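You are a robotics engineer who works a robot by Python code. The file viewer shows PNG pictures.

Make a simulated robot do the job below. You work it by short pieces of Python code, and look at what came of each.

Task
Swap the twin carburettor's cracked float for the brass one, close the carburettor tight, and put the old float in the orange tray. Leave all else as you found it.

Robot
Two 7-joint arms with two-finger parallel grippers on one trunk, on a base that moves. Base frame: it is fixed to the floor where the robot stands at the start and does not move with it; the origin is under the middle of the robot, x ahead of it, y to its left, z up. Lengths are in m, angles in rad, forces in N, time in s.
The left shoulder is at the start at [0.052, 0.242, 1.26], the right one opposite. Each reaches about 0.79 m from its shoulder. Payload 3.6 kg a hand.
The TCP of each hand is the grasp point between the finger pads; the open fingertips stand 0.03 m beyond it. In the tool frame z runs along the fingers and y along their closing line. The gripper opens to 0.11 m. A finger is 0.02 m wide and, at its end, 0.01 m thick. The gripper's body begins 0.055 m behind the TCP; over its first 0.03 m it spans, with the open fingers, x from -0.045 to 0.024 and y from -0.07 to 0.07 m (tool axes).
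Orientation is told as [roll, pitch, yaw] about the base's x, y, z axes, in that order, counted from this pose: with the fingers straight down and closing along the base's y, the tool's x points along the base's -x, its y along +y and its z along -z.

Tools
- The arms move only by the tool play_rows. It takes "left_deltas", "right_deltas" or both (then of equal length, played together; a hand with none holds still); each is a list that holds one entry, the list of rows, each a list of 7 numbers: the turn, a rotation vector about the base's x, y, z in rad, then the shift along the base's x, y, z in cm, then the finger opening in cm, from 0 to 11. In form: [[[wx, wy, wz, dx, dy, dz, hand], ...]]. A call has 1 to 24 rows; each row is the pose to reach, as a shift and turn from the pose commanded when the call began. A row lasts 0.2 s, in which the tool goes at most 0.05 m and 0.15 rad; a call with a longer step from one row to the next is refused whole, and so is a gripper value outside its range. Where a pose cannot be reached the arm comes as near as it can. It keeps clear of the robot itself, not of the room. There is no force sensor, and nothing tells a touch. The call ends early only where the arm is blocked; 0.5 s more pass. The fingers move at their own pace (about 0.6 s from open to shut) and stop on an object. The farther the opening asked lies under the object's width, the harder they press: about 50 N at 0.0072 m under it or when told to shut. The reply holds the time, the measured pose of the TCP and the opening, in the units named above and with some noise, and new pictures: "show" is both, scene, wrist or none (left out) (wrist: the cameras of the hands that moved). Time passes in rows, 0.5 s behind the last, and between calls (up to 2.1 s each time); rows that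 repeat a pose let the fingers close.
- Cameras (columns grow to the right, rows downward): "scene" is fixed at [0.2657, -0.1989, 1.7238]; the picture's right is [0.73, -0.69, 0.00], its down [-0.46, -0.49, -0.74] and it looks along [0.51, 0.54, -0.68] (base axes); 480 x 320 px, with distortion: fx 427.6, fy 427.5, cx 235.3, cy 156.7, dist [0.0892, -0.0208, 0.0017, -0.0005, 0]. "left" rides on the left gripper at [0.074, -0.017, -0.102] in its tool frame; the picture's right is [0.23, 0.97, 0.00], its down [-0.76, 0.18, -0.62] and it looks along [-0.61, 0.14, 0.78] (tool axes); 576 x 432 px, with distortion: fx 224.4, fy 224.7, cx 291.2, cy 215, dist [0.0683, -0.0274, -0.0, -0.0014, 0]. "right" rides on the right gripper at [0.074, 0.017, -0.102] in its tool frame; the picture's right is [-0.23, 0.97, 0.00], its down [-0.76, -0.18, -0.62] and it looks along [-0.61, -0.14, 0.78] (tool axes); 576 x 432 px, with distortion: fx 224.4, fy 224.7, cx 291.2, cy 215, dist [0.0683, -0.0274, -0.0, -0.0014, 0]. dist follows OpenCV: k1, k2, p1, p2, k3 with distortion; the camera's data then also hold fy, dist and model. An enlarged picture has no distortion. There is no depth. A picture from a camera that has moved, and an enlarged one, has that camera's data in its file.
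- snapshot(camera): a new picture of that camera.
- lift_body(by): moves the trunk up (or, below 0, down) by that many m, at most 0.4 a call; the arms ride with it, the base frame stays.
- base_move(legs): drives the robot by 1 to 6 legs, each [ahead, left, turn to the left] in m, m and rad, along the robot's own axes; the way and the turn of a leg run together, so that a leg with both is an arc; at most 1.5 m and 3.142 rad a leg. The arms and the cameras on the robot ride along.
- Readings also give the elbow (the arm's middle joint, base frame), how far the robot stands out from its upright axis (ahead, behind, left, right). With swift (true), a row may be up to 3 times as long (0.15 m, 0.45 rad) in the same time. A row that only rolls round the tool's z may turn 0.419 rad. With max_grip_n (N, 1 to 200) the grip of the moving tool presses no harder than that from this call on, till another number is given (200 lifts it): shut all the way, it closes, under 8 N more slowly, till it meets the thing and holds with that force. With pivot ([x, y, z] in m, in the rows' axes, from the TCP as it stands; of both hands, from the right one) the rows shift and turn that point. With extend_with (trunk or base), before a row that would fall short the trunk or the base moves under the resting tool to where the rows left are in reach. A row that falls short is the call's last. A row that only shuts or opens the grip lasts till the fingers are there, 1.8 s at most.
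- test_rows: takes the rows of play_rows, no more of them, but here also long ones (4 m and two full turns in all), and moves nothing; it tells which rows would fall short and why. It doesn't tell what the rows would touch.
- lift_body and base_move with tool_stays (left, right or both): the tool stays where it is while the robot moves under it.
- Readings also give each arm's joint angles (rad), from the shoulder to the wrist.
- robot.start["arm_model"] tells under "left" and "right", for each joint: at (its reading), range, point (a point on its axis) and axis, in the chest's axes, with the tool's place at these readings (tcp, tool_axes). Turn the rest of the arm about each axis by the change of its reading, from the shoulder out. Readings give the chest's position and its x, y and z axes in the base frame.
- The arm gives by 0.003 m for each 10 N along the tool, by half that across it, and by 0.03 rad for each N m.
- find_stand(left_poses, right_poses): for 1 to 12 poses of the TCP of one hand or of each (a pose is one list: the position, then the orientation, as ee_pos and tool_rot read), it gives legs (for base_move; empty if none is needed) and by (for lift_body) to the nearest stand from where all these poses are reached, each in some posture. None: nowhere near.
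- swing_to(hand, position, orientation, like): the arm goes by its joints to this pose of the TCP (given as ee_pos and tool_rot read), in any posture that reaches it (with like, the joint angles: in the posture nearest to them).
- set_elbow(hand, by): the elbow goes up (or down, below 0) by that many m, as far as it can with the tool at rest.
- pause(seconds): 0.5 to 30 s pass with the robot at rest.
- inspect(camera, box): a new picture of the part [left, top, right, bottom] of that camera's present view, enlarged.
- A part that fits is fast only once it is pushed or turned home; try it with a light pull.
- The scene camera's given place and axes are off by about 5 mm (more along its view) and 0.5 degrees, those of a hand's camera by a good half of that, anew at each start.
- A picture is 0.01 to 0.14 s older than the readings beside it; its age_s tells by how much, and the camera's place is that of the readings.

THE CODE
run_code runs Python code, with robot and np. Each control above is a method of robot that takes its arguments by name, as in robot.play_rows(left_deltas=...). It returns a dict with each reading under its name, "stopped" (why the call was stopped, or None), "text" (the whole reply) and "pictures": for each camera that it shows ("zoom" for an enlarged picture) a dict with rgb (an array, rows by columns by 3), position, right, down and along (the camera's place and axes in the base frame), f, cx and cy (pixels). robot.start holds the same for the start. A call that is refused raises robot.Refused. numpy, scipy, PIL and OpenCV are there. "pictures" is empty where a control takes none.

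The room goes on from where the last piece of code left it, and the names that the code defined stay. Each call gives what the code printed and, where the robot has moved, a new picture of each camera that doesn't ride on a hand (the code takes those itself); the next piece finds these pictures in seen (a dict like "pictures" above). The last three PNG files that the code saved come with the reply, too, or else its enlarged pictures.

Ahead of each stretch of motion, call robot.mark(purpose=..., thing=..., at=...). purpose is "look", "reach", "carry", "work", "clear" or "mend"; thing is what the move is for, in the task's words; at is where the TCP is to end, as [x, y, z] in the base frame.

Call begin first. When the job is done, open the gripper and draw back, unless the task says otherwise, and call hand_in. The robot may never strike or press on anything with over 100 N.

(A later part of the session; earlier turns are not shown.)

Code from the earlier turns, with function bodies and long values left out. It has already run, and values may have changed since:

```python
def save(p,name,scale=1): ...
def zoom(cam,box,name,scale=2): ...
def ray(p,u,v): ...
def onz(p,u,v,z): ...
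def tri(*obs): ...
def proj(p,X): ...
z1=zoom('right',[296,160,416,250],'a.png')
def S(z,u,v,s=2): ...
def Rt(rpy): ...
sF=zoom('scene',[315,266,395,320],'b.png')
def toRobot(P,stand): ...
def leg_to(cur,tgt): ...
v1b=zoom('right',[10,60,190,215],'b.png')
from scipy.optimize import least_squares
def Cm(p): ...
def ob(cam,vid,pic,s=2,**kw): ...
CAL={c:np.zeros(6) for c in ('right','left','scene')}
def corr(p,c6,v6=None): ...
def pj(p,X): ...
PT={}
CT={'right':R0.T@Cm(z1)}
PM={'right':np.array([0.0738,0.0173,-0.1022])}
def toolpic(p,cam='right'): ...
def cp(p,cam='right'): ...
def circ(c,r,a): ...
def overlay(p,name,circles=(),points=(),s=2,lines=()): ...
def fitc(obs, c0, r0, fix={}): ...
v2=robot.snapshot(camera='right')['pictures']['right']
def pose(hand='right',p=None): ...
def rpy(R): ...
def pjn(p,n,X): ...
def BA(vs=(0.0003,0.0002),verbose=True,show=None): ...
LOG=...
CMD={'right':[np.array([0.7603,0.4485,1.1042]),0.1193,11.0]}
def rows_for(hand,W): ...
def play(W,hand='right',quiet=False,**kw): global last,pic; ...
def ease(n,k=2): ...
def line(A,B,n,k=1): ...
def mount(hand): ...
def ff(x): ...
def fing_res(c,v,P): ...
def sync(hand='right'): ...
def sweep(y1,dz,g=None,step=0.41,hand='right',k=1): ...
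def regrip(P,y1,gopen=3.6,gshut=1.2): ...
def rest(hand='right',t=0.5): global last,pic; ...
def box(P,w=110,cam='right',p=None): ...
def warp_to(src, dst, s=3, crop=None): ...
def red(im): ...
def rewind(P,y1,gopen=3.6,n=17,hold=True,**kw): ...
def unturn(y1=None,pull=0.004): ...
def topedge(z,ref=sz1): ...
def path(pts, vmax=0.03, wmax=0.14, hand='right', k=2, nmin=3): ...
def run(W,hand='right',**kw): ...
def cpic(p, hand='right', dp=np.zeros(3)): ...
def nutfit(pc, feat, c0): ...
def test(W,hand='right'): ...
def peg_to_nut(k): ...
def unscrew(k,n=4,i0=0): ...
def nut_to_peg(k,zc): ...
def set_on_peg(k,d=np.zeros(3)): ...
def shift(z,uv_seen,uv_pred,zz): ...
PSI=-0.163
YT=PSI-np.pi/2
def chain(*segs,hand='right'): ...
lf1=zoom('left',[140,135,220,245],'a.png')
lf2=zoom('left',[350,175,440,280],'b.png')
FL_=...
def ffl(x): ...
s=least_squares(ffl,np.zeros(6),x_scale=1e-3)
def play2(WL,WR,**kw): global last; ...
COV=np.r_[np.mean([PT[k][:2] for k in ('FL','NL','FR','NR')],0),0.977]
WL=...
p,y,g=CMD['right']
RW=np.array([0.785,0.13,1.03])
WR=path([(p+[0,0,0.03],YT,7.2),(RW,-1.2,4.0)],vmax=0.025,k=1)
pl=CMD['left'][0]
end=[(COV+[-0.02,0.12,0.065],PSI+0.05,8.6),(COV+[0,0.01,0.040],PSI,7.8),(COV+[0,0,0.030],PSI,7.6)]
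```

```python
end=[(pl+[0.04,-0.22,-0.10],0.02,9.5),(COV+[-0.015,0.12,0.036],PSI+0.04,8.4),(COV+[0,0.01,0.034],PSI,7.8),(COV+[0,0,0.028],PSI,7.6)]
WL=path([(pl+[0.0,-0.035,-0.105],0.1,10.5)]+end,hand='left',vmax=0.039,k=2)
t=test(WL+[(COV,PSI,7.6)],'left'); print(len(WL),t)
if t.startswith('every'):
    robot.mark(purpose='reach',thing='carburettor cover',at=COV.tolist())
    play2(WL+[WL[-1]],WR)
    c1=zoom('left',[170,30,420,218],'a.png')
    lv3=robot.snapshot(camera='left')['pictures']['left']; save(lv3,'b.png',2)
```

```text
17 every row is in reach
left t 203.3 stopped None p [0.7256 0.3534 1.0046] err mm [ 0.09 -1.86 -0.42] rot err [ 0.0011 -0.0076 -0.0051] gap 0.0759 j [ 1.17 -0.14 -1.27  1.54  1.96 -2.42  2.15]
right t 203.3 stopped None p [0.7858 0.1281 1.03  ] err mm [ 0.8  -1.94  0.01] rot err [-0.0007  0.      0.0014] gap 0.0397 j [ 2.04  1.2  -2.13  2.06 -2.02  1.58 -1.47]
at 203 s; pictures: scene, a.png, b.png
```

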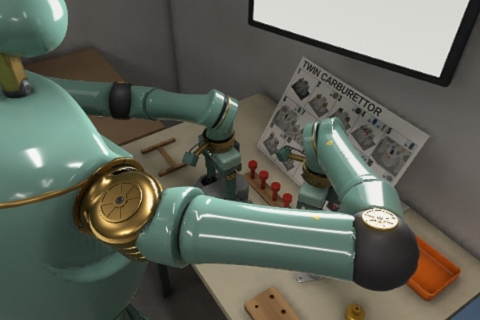

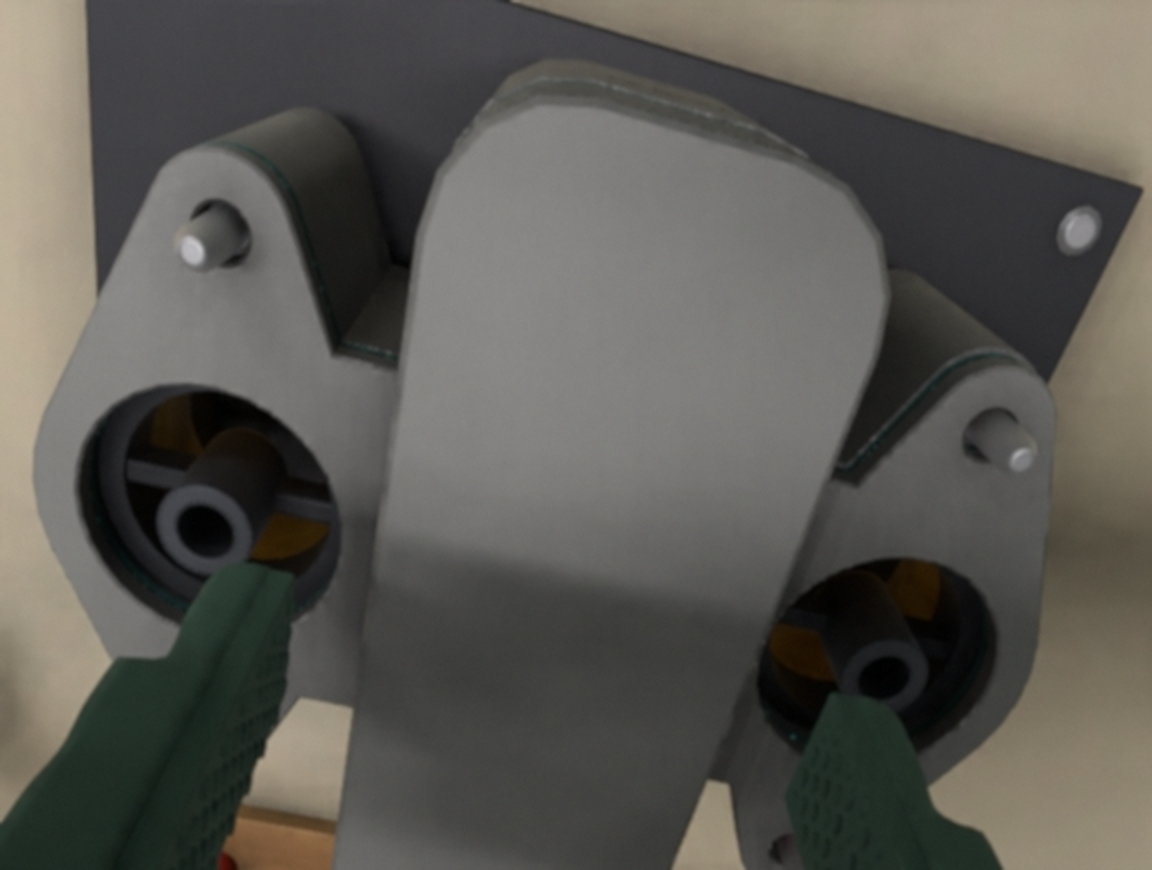

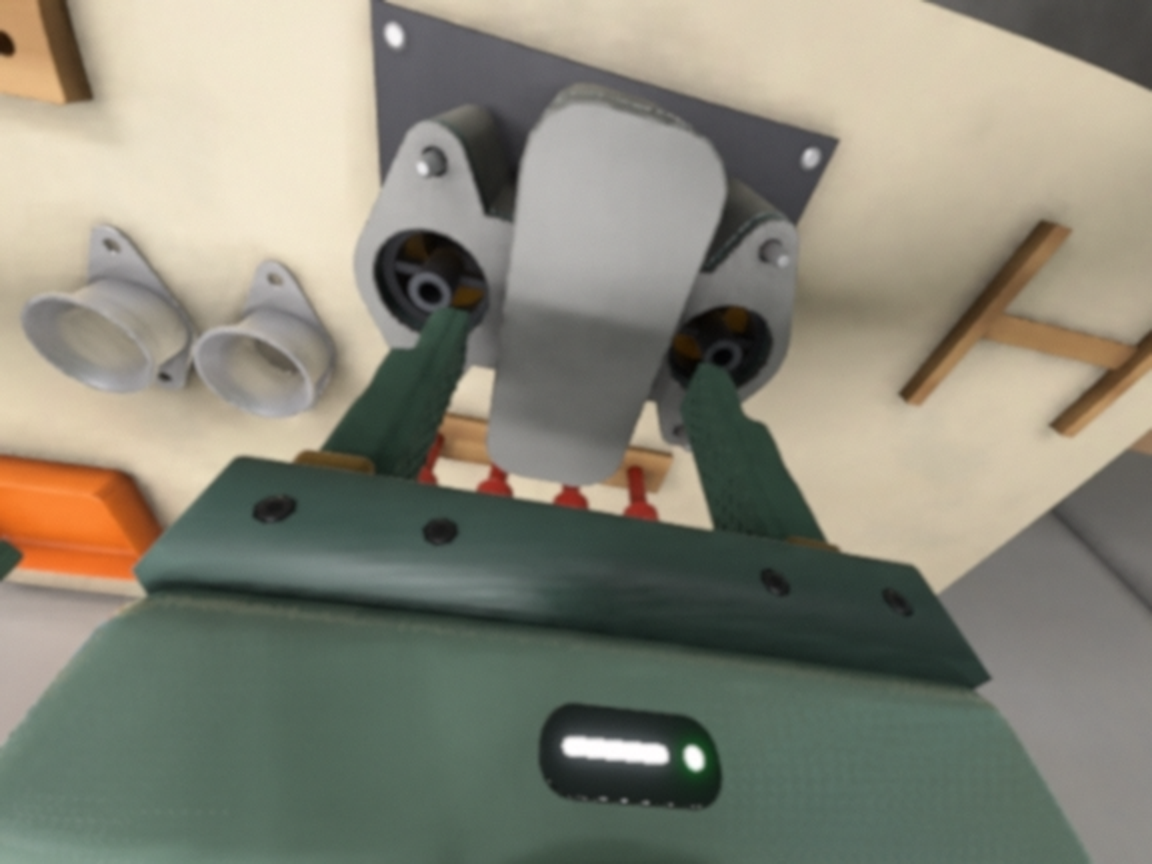

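```python
q=cpic(c1,'left')
fwC=np.array([np.cos(PSI),np.sin(PSI),0]); lfC=np.array([-np.sin(PSI),np.cos(PSI),0])
def loc(X): d=np.array(X)-np.r_[COV[:2],0]; return np.round([d@fwC*1000,d@lfC*1000,X[2]*1000],1)
for z in (0.956,0.958,0.960):
    a,b=onz(*S(q,192,250),z),onz(*S(q,1020,459),z); print('studs',loc(a),loc(b),np.linalg.norm(a-b))
for z in (0.936,0.939,0.942):
    a,b=onz(*S(q,203,527),z),onz(*S(q,883,678),z); print('venturi',loc(a),loc(b),np.linalg.norm(a-b))
print('map',[loc(PT[k]) for k in ('NR','NL','snl','snr','cnl')])
print('snl',loc(onz(*S(q,1078,230),0.858)),'cnl',loc(onz(*S(q,1141,188),0.856)),'snr',loc(onz(*S(cpic(lv3,'left'),394,35),0.858)))
for z in (0.962,0.964,0.966):
    print('cover edges',[loc(onz(*S(q,*uv),z)) for uv in ((410,300),(375,560),(335,865),(880,340),(780,600),(672,865))])
```

```text
studs [-41.7 -57.8 956. ] [-42.   57.8 956. ] 0.11563060414431008
studs [-42.1 -57.3 958. ] [-42.4  56.8 958. ] 0.11411312428244338
studs [-42.6 -56.8 960. ] [-42.9  55.8 960. ] 0.11259564442057673
venturi [  4.5 -60.7 936. ] [  4.8  62.8 936. ] 0.12344992917649268
venturi [  3.1 -59.9 939. ] [  3.4  61.4 939. ] 0.12130170619582227
venturi [  1.7 -59.2 942. ] [  2.  60. 942.] 0.11915348321515179
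map [array([ -42.1,  -58.1, 1002.2]), array([ -42.1,   58.1, 1002.2]), array([-64.9,  95.3, 857.7]), array([-65.5, -95.1, 857.7]), array([-74.5, 105.1, 856. ])]
snl [-65.4  94.5 858. ] cnl [-75.  103.9 856. ] snr [-65.2 -95.3 858. ]
cover edges [array([-43.7, -29.4, 962. ]), array([ -8.4, -29.5, 962. ]), array([ 51. , -29.4, 962. ]), array([-52.9,  30. , 962. ]), array([-16.1,  30.3, 962. ]), array([ 36.9,  29.7, 962. ])]
cover edges [array([-44.1, -29.3, 964. ]), array([ -9.3, -29.3, 964. ]), array([ 49.2, -29.3, 964. ]), array([-53.2,  29.3, 964. ]), array([-16.9,  29.6, 964. ]), array([ 35.3,  29. , 964. ])]
cover edges [array([-44.6, -29.1, 966. ]), array([-10.2, -29.2, 966. ]), array([ 47.5, -29.1, 966. ]), array([-53.5,  28.7, 966. ]), array([-17.7,  29. , 966. ]), array([ 33.8,  28.4, 966. ])]
at 203 s; pictures: none, as the robot has not moved
```

```python
COVg=COV+[0,0,0.001]
robot.mark(purpose='reach',thing='carburettor cover',at=COVg.tolist())
W=path([(COVg,PSI,7.0)],hand='left',vmax=0.009,k=1)
play(W+[(COVg,PSI,6.8),(COVg,PSI,0)],'left',max_grip_n=35)
c2=zoom('left',[160,40,420,235],'a.png')
q=cpic(c2,'left')
overlay(q,'a.png',[(np.r_[PT[k][:2],z],r) for k in ('NR','NL') for z,r in ((0.9425,0.004),(0.9557,0.0017))])
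```

```text
t 205.8 stopped None p [0.7254 0.3555 0.9797] err mm [-0.08  0.26  1.73] rot err [ 0.0011 -0.0029 -0.0032] gap 0.0599 j [ 1.09 -0.14 -1.26  1.52  1.86 -2.4   2.09]
at 206 s; pictures: scene, a.png
```

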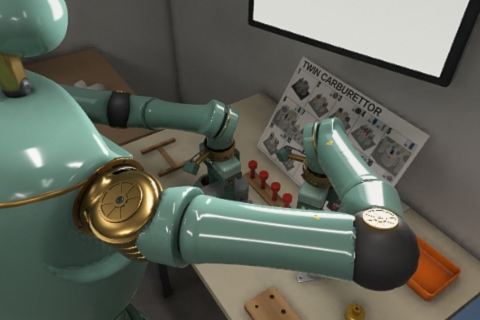

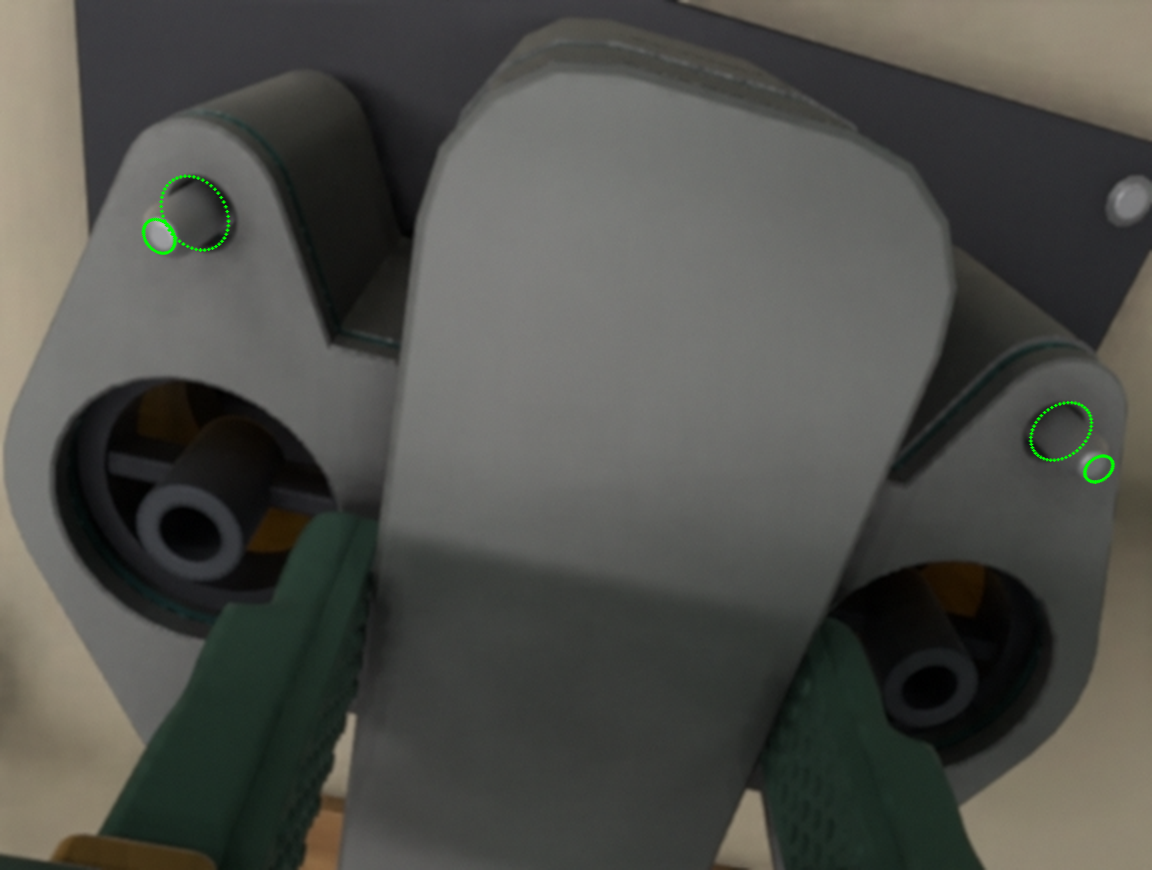

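```python
COVh=COVg+[0,0,0.040]
HOLD=np.array([0.715,0.60,1.025])
robot.mark(purpose='carry',thing='carburettor cover',at=HOLD.tolist())
play(path([(COVh,PSI,0)],hand='left',vmax=0.007,k=2),'left')
c3=zoom('left',[160,10,440,235],'a.png')
zoom('scene',[190,150,262,205],'b.png')
r1=robot.snapshot(camera='right')['pictures']['right']; save(r1,'c.png',1.5)
```

```text
t 207.5 stopped None p [0.7264 0.356  1.0187] err mm [0.91 0.8  0.66] rot err [ 0.001  -0.002  -0.0002] gap 0.0599 j [ 1.24 -0.14 -1.29  1.55  2.02 -2.38  2.16]
at 208 s; pictures: scene, a.png, b.png, c.png
```

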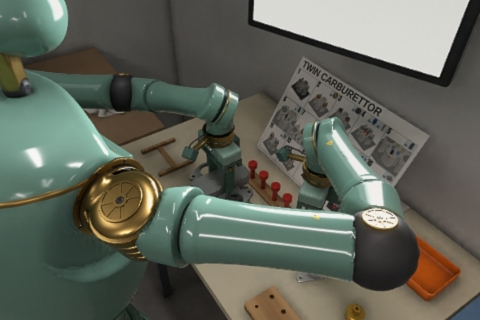

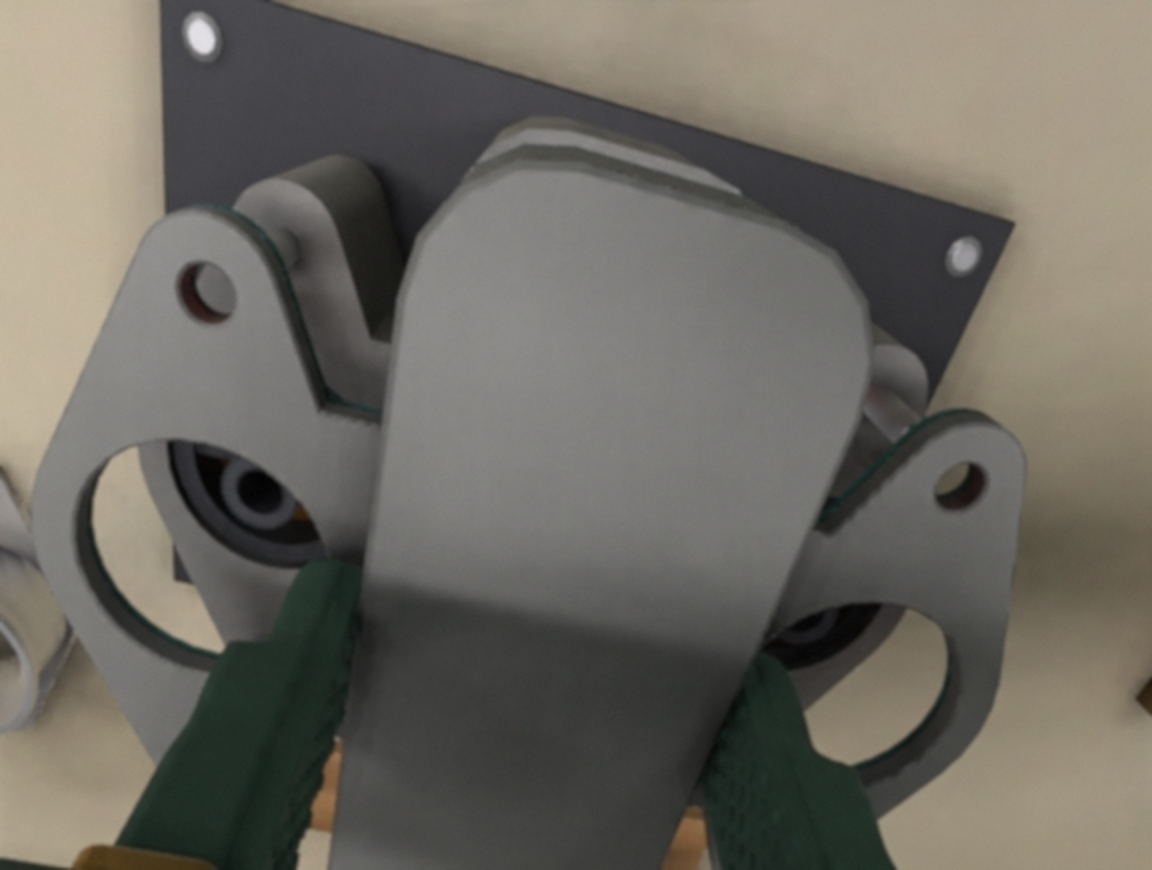

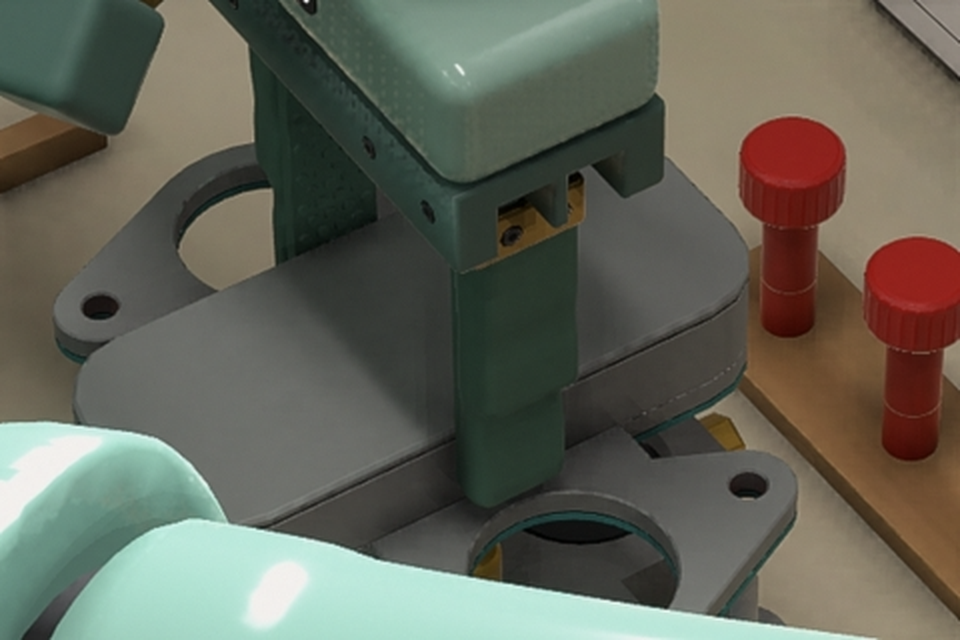

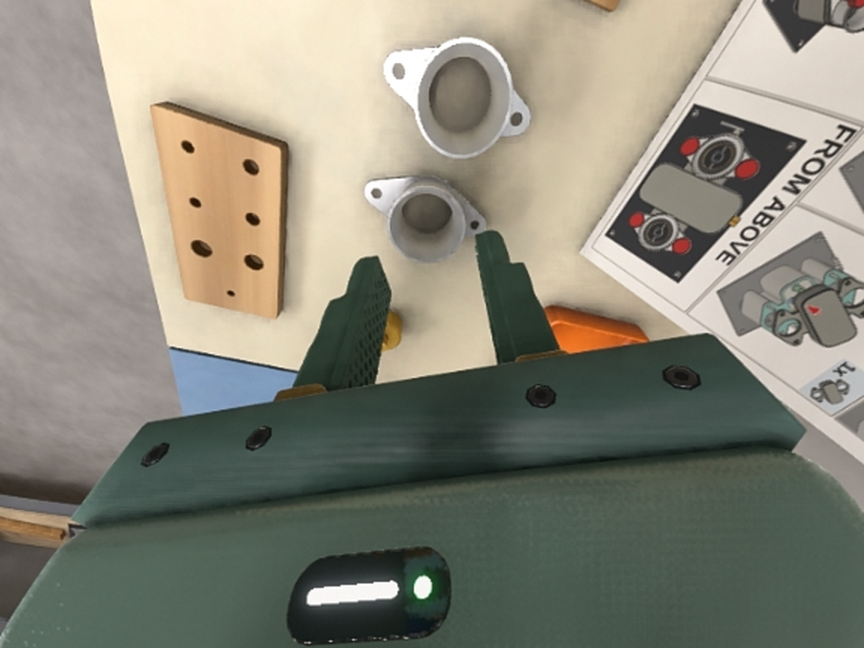

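```python
sH=zoom('scene',[130,125,210,185],'a.png')
lH=zoom('left',[430,90,576,240],'b.png')
q=cp(v2)
for z in (0.859,0.861,0.863):
    print(z,[loc(onz(*S(q,*uv),z)) for uv in ((820,49),(760,250),(1013,63),(915,257))])
```

```text
0.859 [array([-64.1, 233.4, 859. ]), array([ 46.3, 233.6, 859. ]), array([-64.1, 348.6, 859. ]), array([ 46.9, 348.4, 859. ])]
0.861 [array([-64. , 232.6, 861. ]), array([ 45.7, 232.8, 861. ]), array([-64. , 347.2, 861. ]), array([ 46.3, 347. , 861. ])]
0.863 [array([-64. , 231.8, 863. ]), array([ 45.1, 232. , 863. ]), array([-64. , 345.7, 863. ]), array([ 45.7, 345.5, 863. ])]
at 208 s; pictures: a.png, b.png
```

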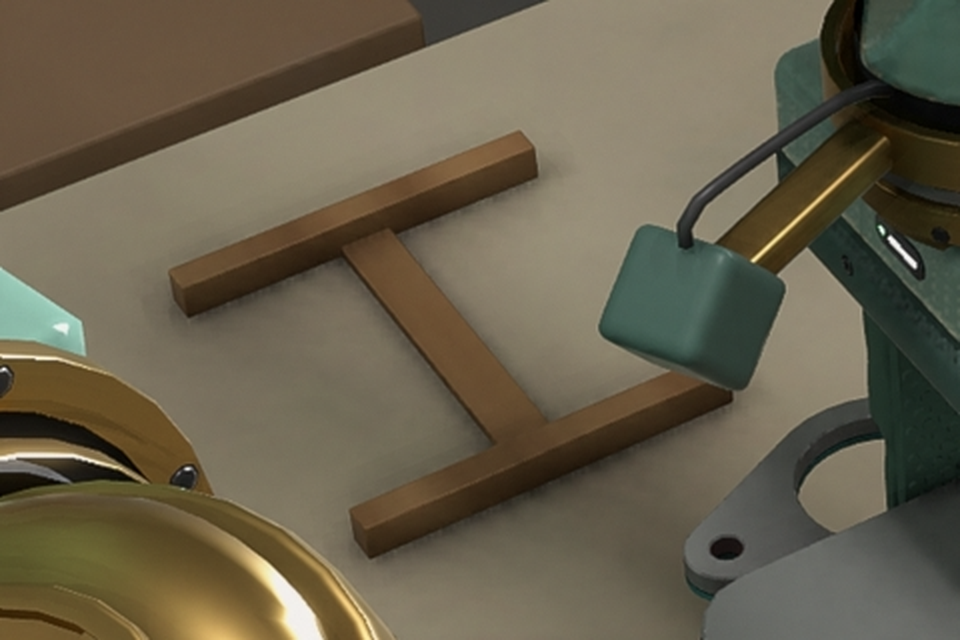

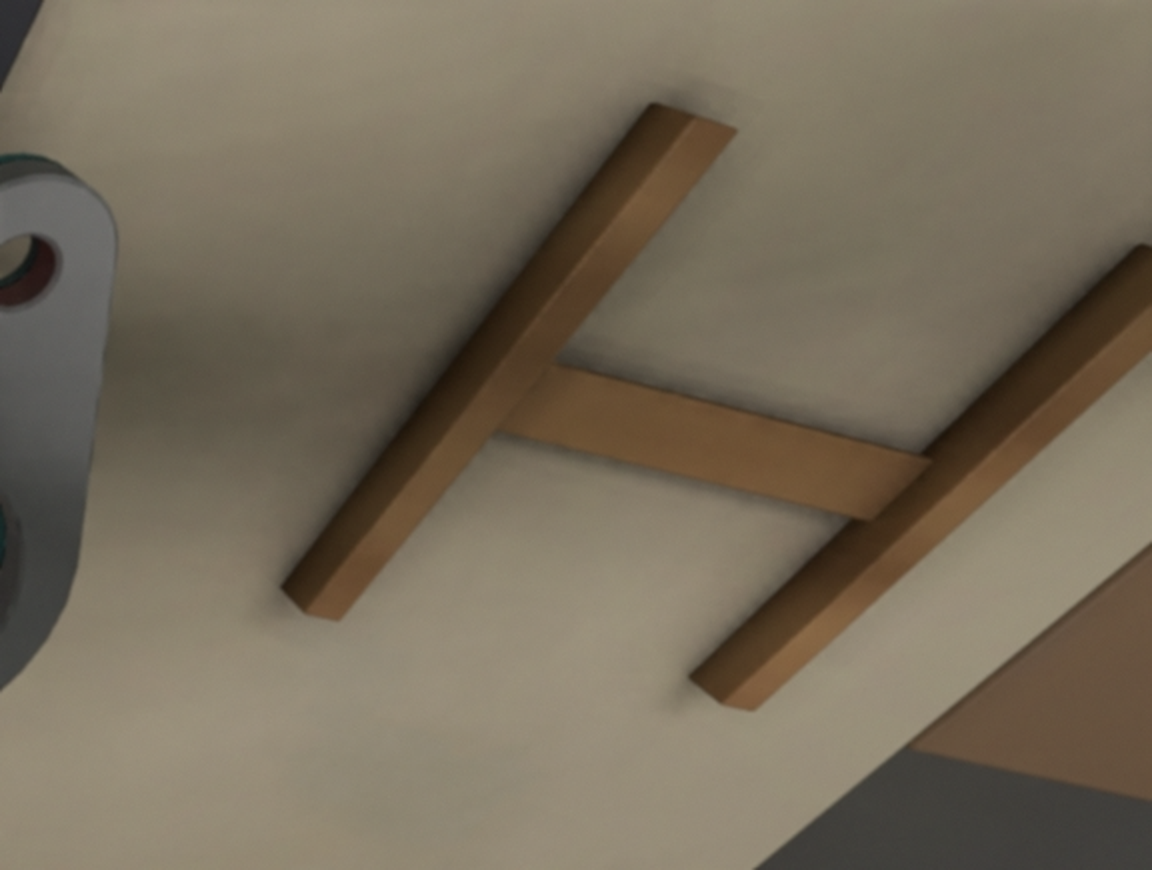

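```python
HOLD=np.r_[(COV-0.009*fwC+0.290*lfC)[:2],0.9085]
robot.mark(purpose='carry',thing='carburettor cover',at=HOLD.tolist())
WL=path([(COVh+0.05*lfC+[0,0,0.004],PSI,0),(COVh+0.21*lfC-0.005*fwC+[0,0,-0.003],PSI,0),(HOLD+[-0.001,-0.006,0.05],PSI,0),(HOLD+[0,0,0.006],PSI,0)],hand='left',vmax=0.026,k=2)+[(HOLD+[0,0,0.002],PSI,0),(HOLD,PSI,0)]
FC=COV+0.040*fwC; FC[2]=1.02
YF=-0.55
WR=[tuple(CMD['right'])]*8+path([(FC,YF,3.0)],vmax=0.028,k=2)
print(len(WL),len(WR),test(WL,'left'),test(WR))
play2(WL,WR)
f0=zoom('right',[190,40,400,200],'a.png')
zoom('scene',[130,115,210,175],'b.png')
zoom('left',[160,10,440,235],'c.png')
```

```text
17 17 every row is in reach right hand would fall short: row 14, 15, 16, 17 (row 14: the arm would meet the other arm; short by 0.031 m and 0.087 rad; the last pose is in reach with the trunk moved by -0.25 m; with extend_with the robot looks for a place from which the rows are in reach)
left t 211.5 stopped None p [0.7644 0.6434 0.9084] err mm [ 0.73  0.6  -0.05] rot err [-0.0002 -0.002  -0.0037] gap 0.0599 j [ 0.77  0.54 -0.88  1.79  1.69 -2.28  1.44]
right t 211.5 stopped None p [0.7657 0.3482 1.0217] err mm [ 0.79 -0.57  1.7 ] rot err [-0.0038  0.0008 -0.0015] gap 0.0302 j [ 1.88  0.55 -1.98  1.99 -1.93  1.46 -1.5 ]
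at 212 s; pictures: scene, a.png, b.png, c.png
```

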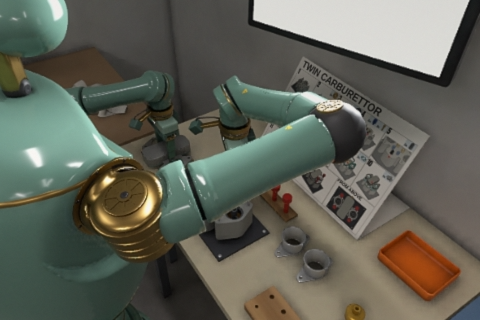

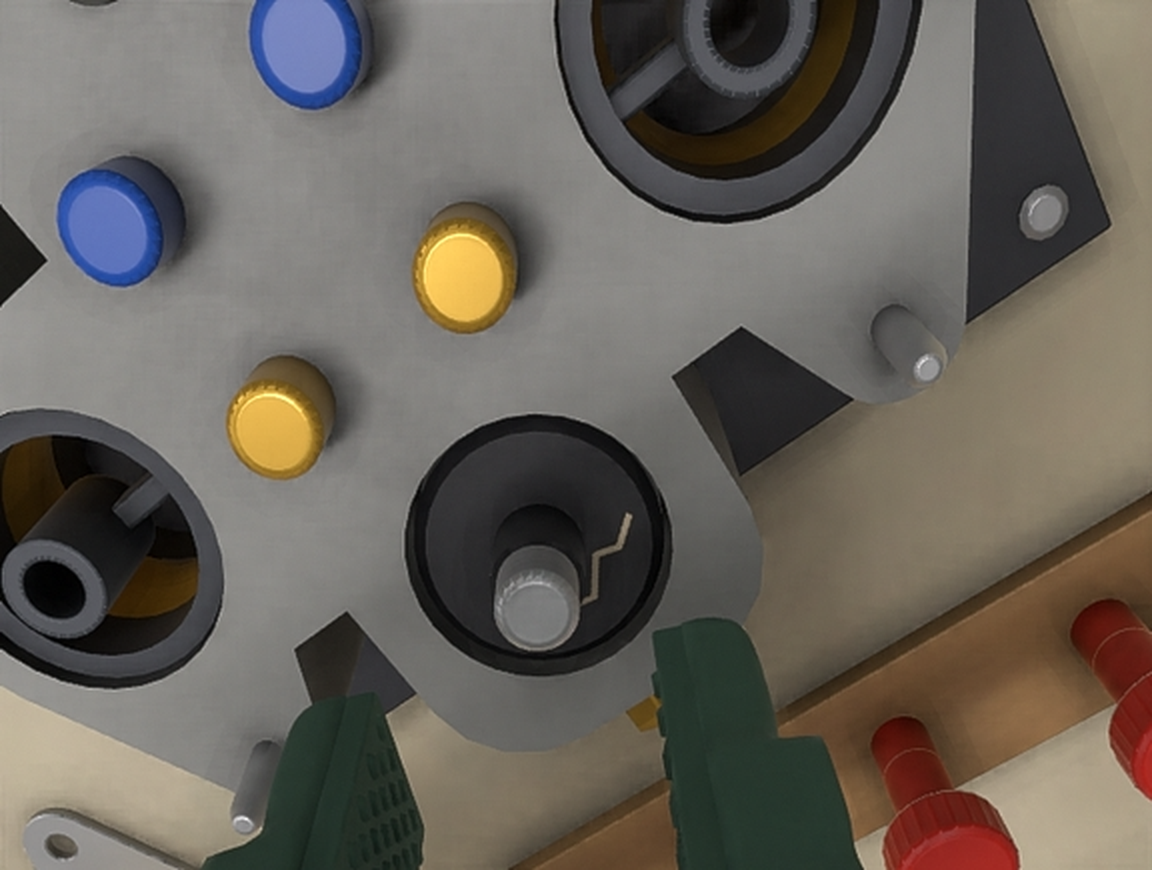

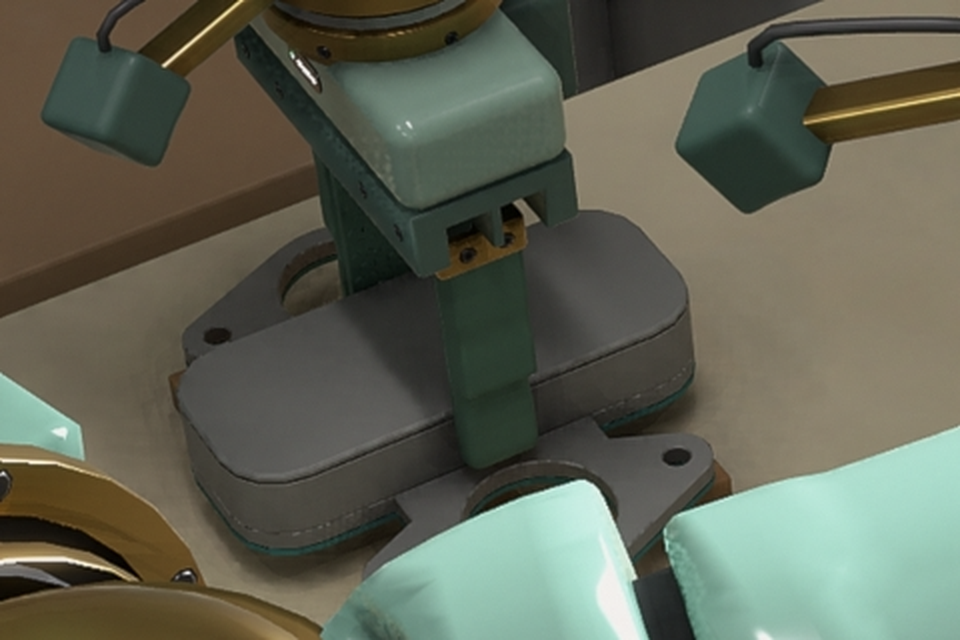

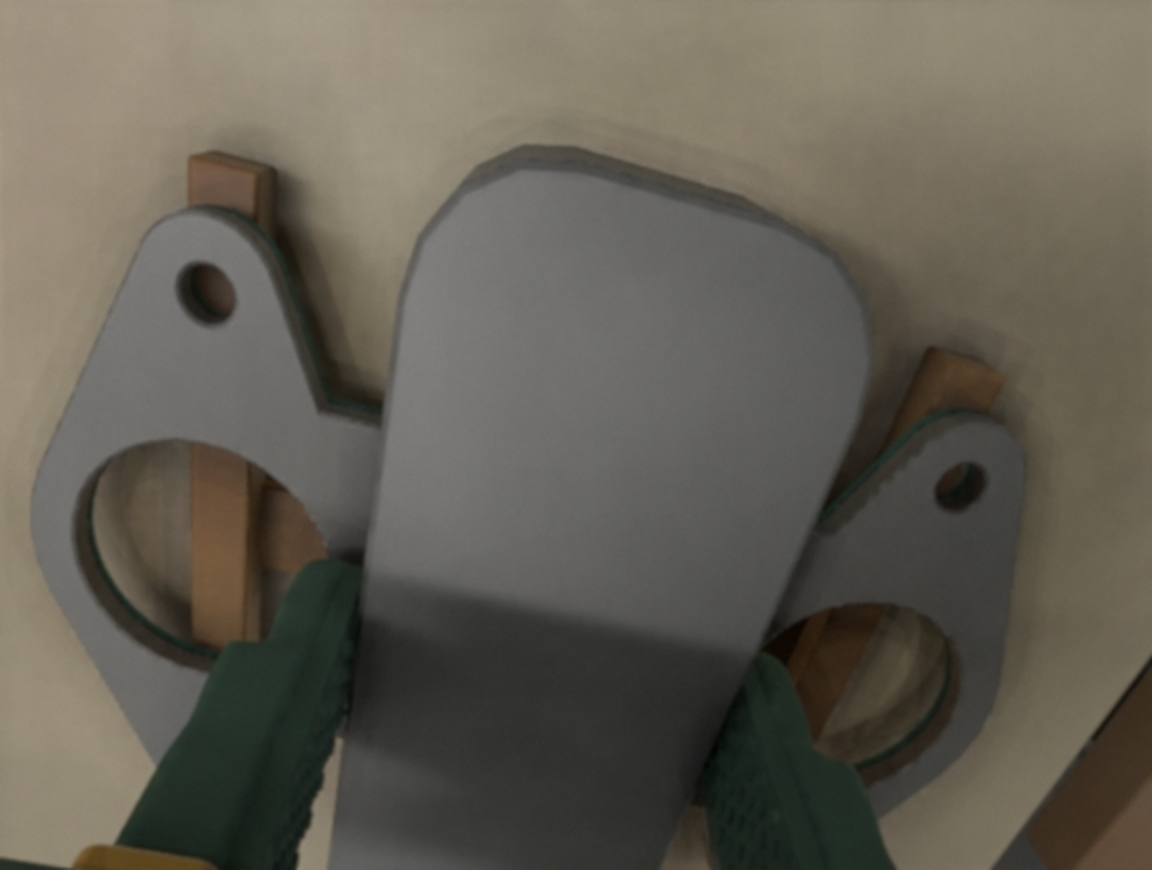

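```python
f1z=zoom('right',[245,105,335,175],'a.png')
f0b=zoom('right',[120,0,420,215],'b.png')
sBr=zoom('scene',[315,266,395,320],'c.png')
q=cpic(f0)
for z in (0.954,0.956): print('studs',loc(onz(*S(q,927,367),z)),loc(onz(*S(q,243,824),z)))
print('sfl',loc(onz(*S(q,1043,211),0.858)),loc(PT['sfl']))
```

```text
studs [ 41.7  58.2 954. ] [ 41.6 -58.6 954. ]
studs [ 41.  58. 956.] [ 40.9 -57.4 956. ]
sfl [ 64.   95.2 858. ] [ 65.7  95.  857.7]
at 212 s; pictures: a.png, b.png, c.png
```

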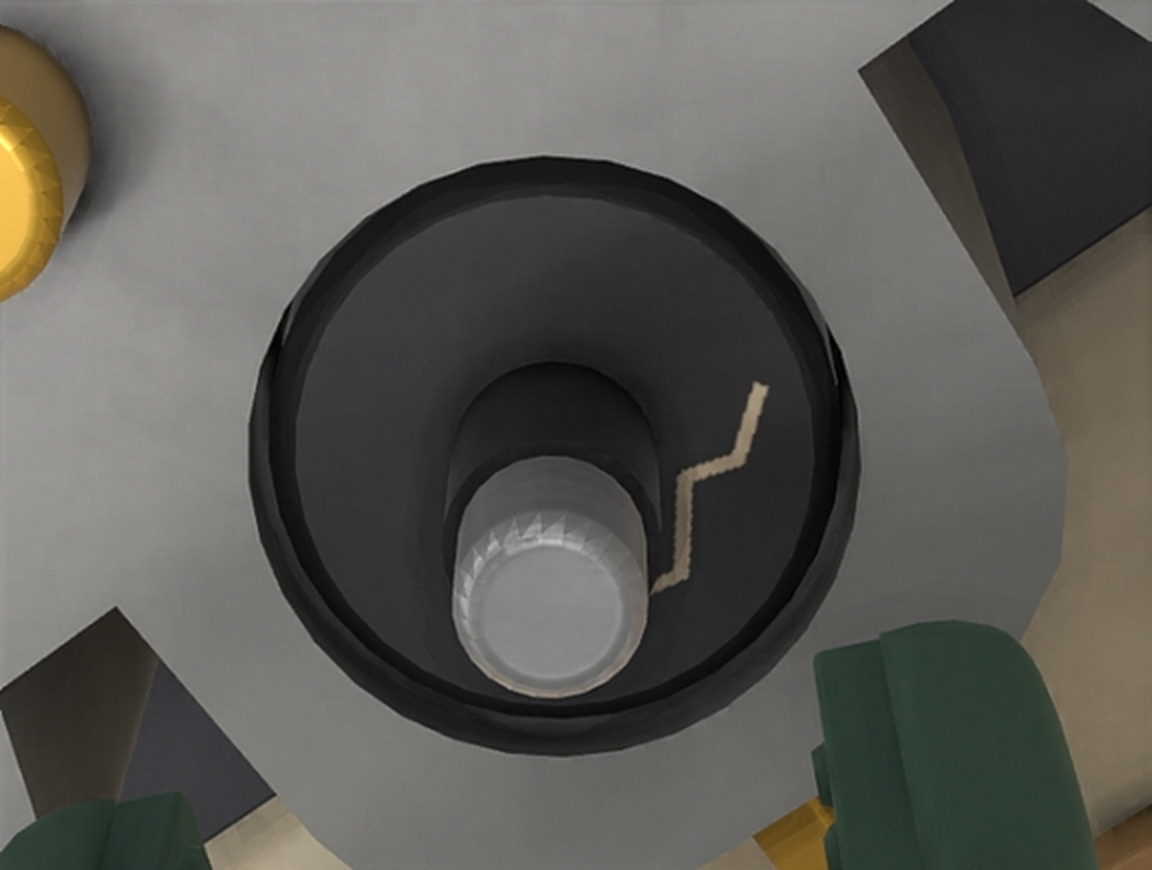

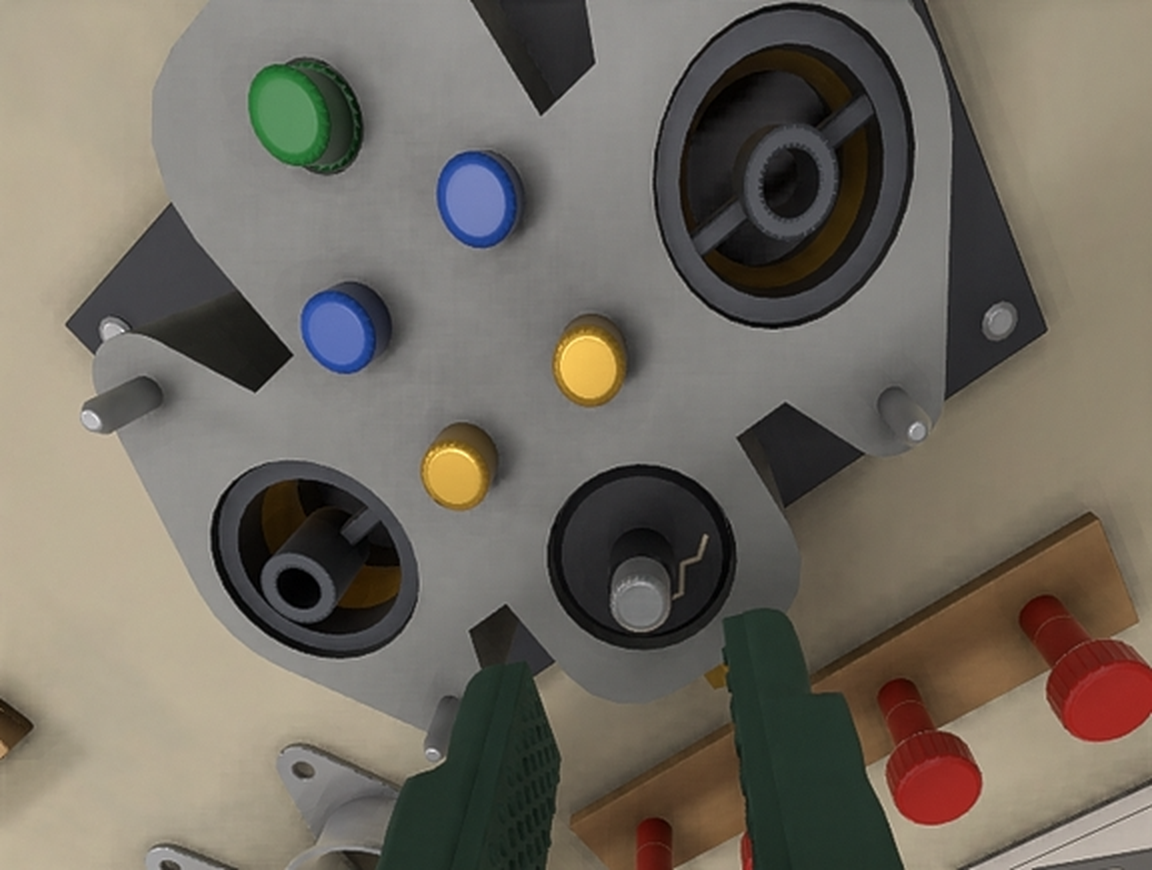

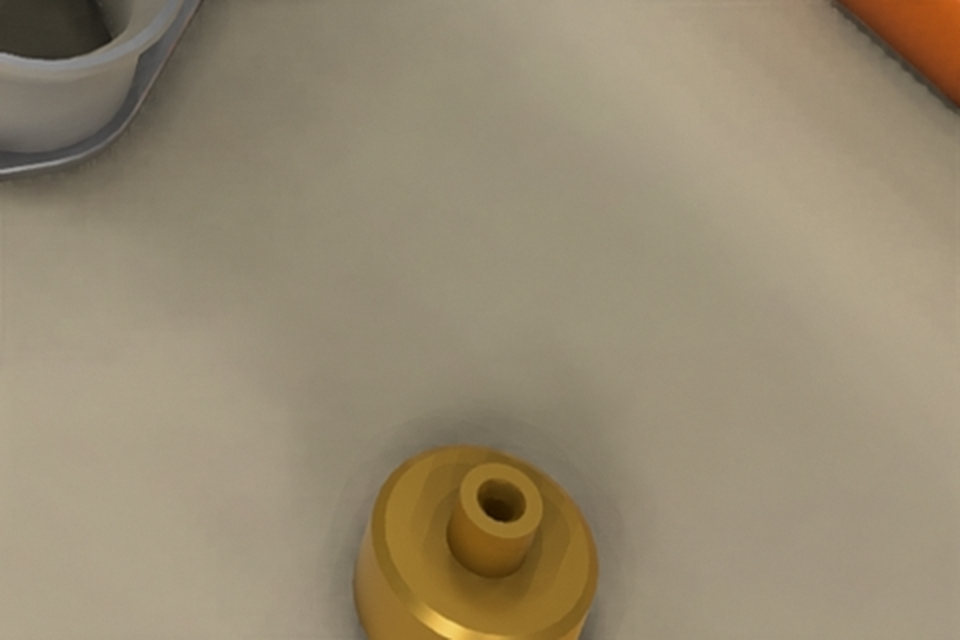

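```python
q=cpic(f1z)
for zd in (0.934,0.935,0.936):
    x,res=fitc([(q,[(249,455),(860,455),(550,157),(555,757),(340,238),(765,238),(335,668),(775,662)])],[0.765,0.349,zd],0.018,fix={2:zd}); print('rim',loc(x[:3]),x[3],res)
CH=fitc([(q,[(249,455),(860,455),(550,157),(555,757),(340,238),(765,238),(335,668),(775,662)])],[0.765,0.349,0.935],0.018,fix={2:0.935})[0]
def onaxis(q,L,ax,z0,r0):
    x,res=fitc([(q,L)],[ax[0],ax[1],z0],r0,fix={0:ax[0],1:ax[1]}); return np.round(x[2:],4),res
print('float top edge',onaxis(q,[(296,450),(815,450),(552,196),(370,268),(738,268)],CH,0.933,0.015))
print('stem base',onaxis(q,[(555,362),(470,405),(640,405),(505,375),(605,375)],CH,0.935,0.006))
print('stem top',onaxis(q,[(443,545),(661,535),(490,455),(615,455)],CH,0.946,0.006))
print('needle top flat',onaxis(q,[(480,615),(621,615),(551,550),(551,682)],CH,0.956,0.004))
print('needle outer',onaxis(q,[(452,603),(649,603),(551,698),(485,672),(618,672)],CH,0.956,0.005))
print('needle head bottom',onaxis(q,[(552,456),(490,478),(612,478),(462,515),(642,515)],CH,0.948,0.005))
qb=cp(sF,'scene'); B=PT['brass']
print('brass stem top',onaxis(qb,[(460,500),(542,500),(501,463),(501,537)],B,0.888,0.006))
print('brass hole',onaxis(qb,[(476,500),(526,500),(501,477),(501,523)],B,0.888,0.003))
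print('brass stem base',onaxis(qb,[(447,537),(490,577),(460,565),(520,568)],B,0.876,0.006))
print('brass shoulder',onaxis(qb,[(371,530),(599,568),(465,444),(400,465),(560,490),(420,628),(570,622)],B,0.874,0.017))
qb=cp(v1b)
print('brass (hand cam) shoulder',onaxis(qb,[(471,722),(520,696),(565,708),(604,745),(612,780),(580,802)],B,0.874,0.017))
print('brass (hand cam) base',onaxis(qb,[(560,662),(610,676),(645,708),(656,740)],B,0.852,0.017))
print('hole A',fitc([(cp(z1),[(233,523),(267,523),(250,511),(250,535)])],PT['hA'],0.003,fix={2:PT['hA'][2]}))
```

```text
rim [ 39.4   0.2 934. ] 0.020420725883918193 [-0.15  0.02 -0.07  0.05  0.04  0.12  0.14 -0.15]
rim [ 39.1   0.4 935. ] 0.020310929426250002 [-0.15  0.02 -0.07  0.05  0.04  0.12  0.14 -0.15]
rim [ 38.8   0.7 936. ] 0.020201132968462723 [-0.15  0.02 -0.07  0.05  0.04  0.12  0.14 -0.15]
float top edge (array([0.9328, 0.0174]), array([-0.14,  0.12, -0.1 , -0.02,  0.14]))
stem base (array([0.9333, 0.007 ]), array([ 0.01, -0.09,  0.11, -0.08,  0.05]))
stem top (array([0.9462, 0.0069]), array([-0.01,  0.01, -0.05,  0.04]))
needle top flat (array([0.9574, 0.0042]), array([ 0.01,  0.04, -0.02, -0.02]))
needle outer (array([0.9557, 0.006 ]), array([ 0.01,  0.01,  0.05, -0.05, -0.02]))
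needle head bottom (array([0.9475, 0.0061]), array([ 0.04, -0.02, -0.04, -0.02,  0.04]))
brass stem top (array([0.8887, 0.0071]), array([-0.02,  0.09, -0.06, -0.01]))
brass hole (array([0.8886, 0.0043]), array([-0.09,  0.05, -0.01,  0.05]))
brass stem base (array([0.8744, 0.0069]), array([-0.26, -0.1 ,  0.14,  0.22]))
brass shoulder (array([0.8717, 0.0195]), array([-0.24,  0.42,  0.33,  0.02, -0.18,  0.73, -1.08]))
brass (hand cam) shoulder (array([0.8731, 0.0192]), array([ 0.35, -0.09,  0.97, -0.44, -0.86,  0.07]))
brass (hand cam) base (array([0.8523, 0.0189]), array([-0.4 ,  0.18, -0.1 ,  0.31]))
hole A (array([ 0.6148, -0.0016,  0.8668,  0.0032]), array([ 0.16,  0.16, -0.16, -0.16]))
at 212 s; pictures: none, as the robot has not moved
```

```python
NG=np.r_[CH[:2],0.9790]
robot.mark(purpose='reach',thing='float needle',at=NG.tolist())
W=path([(NG+[0,0,0.02],YF,2.6),(NG,YF,2.4)],vmax=0.012,k=1)
play(W+[W[-1]])
n1=zoom('right',[243,125,333,195],'a.png')
def needle_overlay(z,name,ax,zt=0.9574):
    overlay(cpic(z),name,[(np.r_[ax[:2],zt+dz],r) for dz,r in ((0,0.0042),(-0.0017,0.006),(-0.0099,0.006),(-0.0241,0.007),(-0.0224,0.0203))])
needle_overlay(n1,'a.png',NG)
```

```text
t 212.7 stopped None p [0.7658 0.3496 0.9798] err mm [1.64 0.32 0.79] rot err [ 0.0019  0.001  -0.0024] gap 0.0242 j [ 1.8   0.53 -2.01  1.97 -2.    1.39 -1.45]
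at 213 s; pictures: scene, a.png
```

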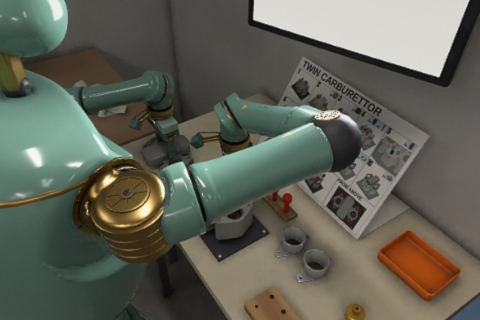

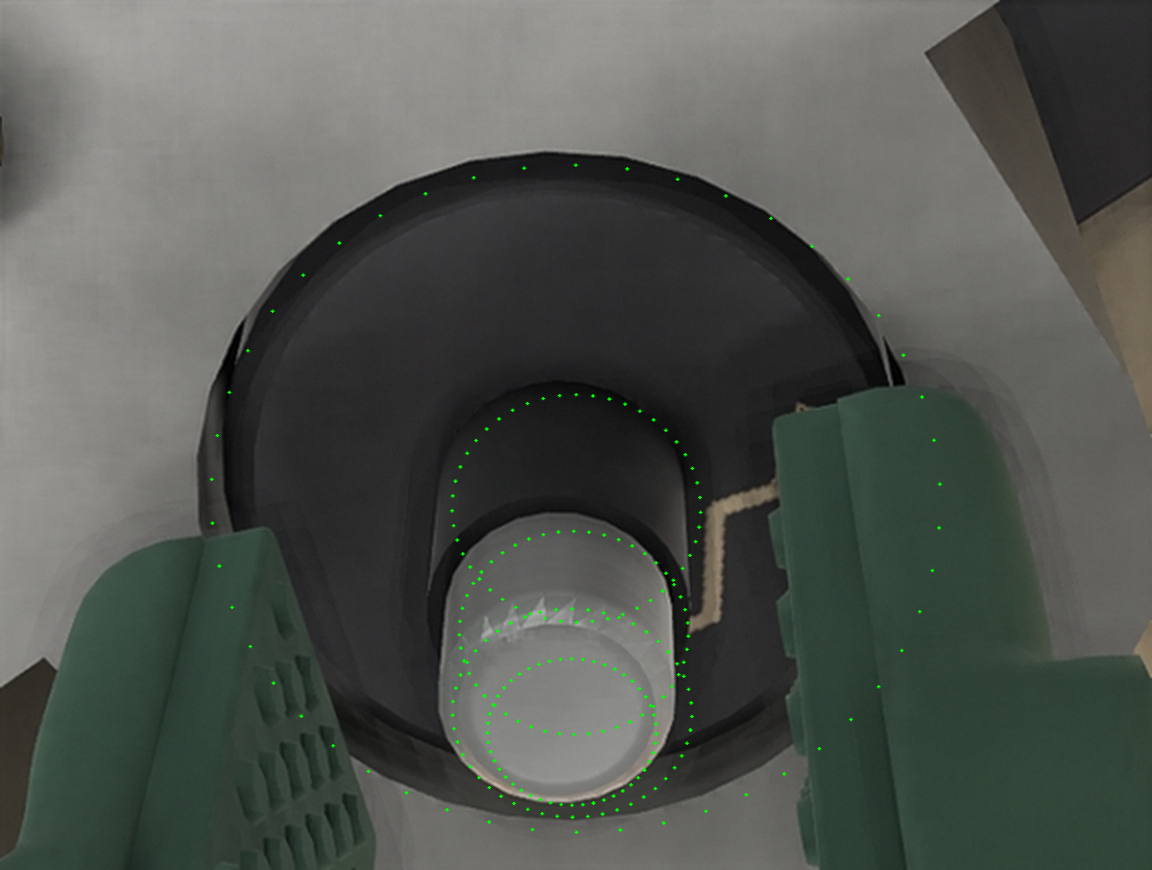

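```python
d=shift(n1,(557,690),(572,701),0.9557); print(d)
NG=NG+d+[0,0,-0.0003]
play([(NG,YF,2.0),(NG,YF,0)],max_grip_n=15)
n2=zoom('right',[243,125,333,195],'a.png'); needle_overlay(n2,'a.png',NG)
robot.mark(purpose='carry',thing='float needle',at=[*PT['brass'][:2],0.921])
play(path([(NG+[0,0,0.042],YF,0)],vmax=0.007,k=2))
n3=zoom('right',[243,100,333,195],'b.png')
zoom('left',[0,60,200,210],'c.png')
```

```text
[-0.001  -0.0001  0.    ]
t 214.0 stopped None p [0.7637 0.3504 0.9812] err mm [0.51 1.2  2.54] rot err [ 0.001   0.0047 -0.0049] gap 0.0109 j [ 1.8   0.53 -2.01  1.97 -2.    1.4  -1.44]
t 215.7 stopped None p [0.7629 0.3485 1.0222] err mm [-0.24 -0.72  1.53] rot err [ 0.      0.0023 -0.0031] gap 0.0109 j [ 1.88  0.55 -1.97  2.   -1.93  1.46 -1.49]
at 216 s; pictures: scene, a.png, b.png, c.png
```

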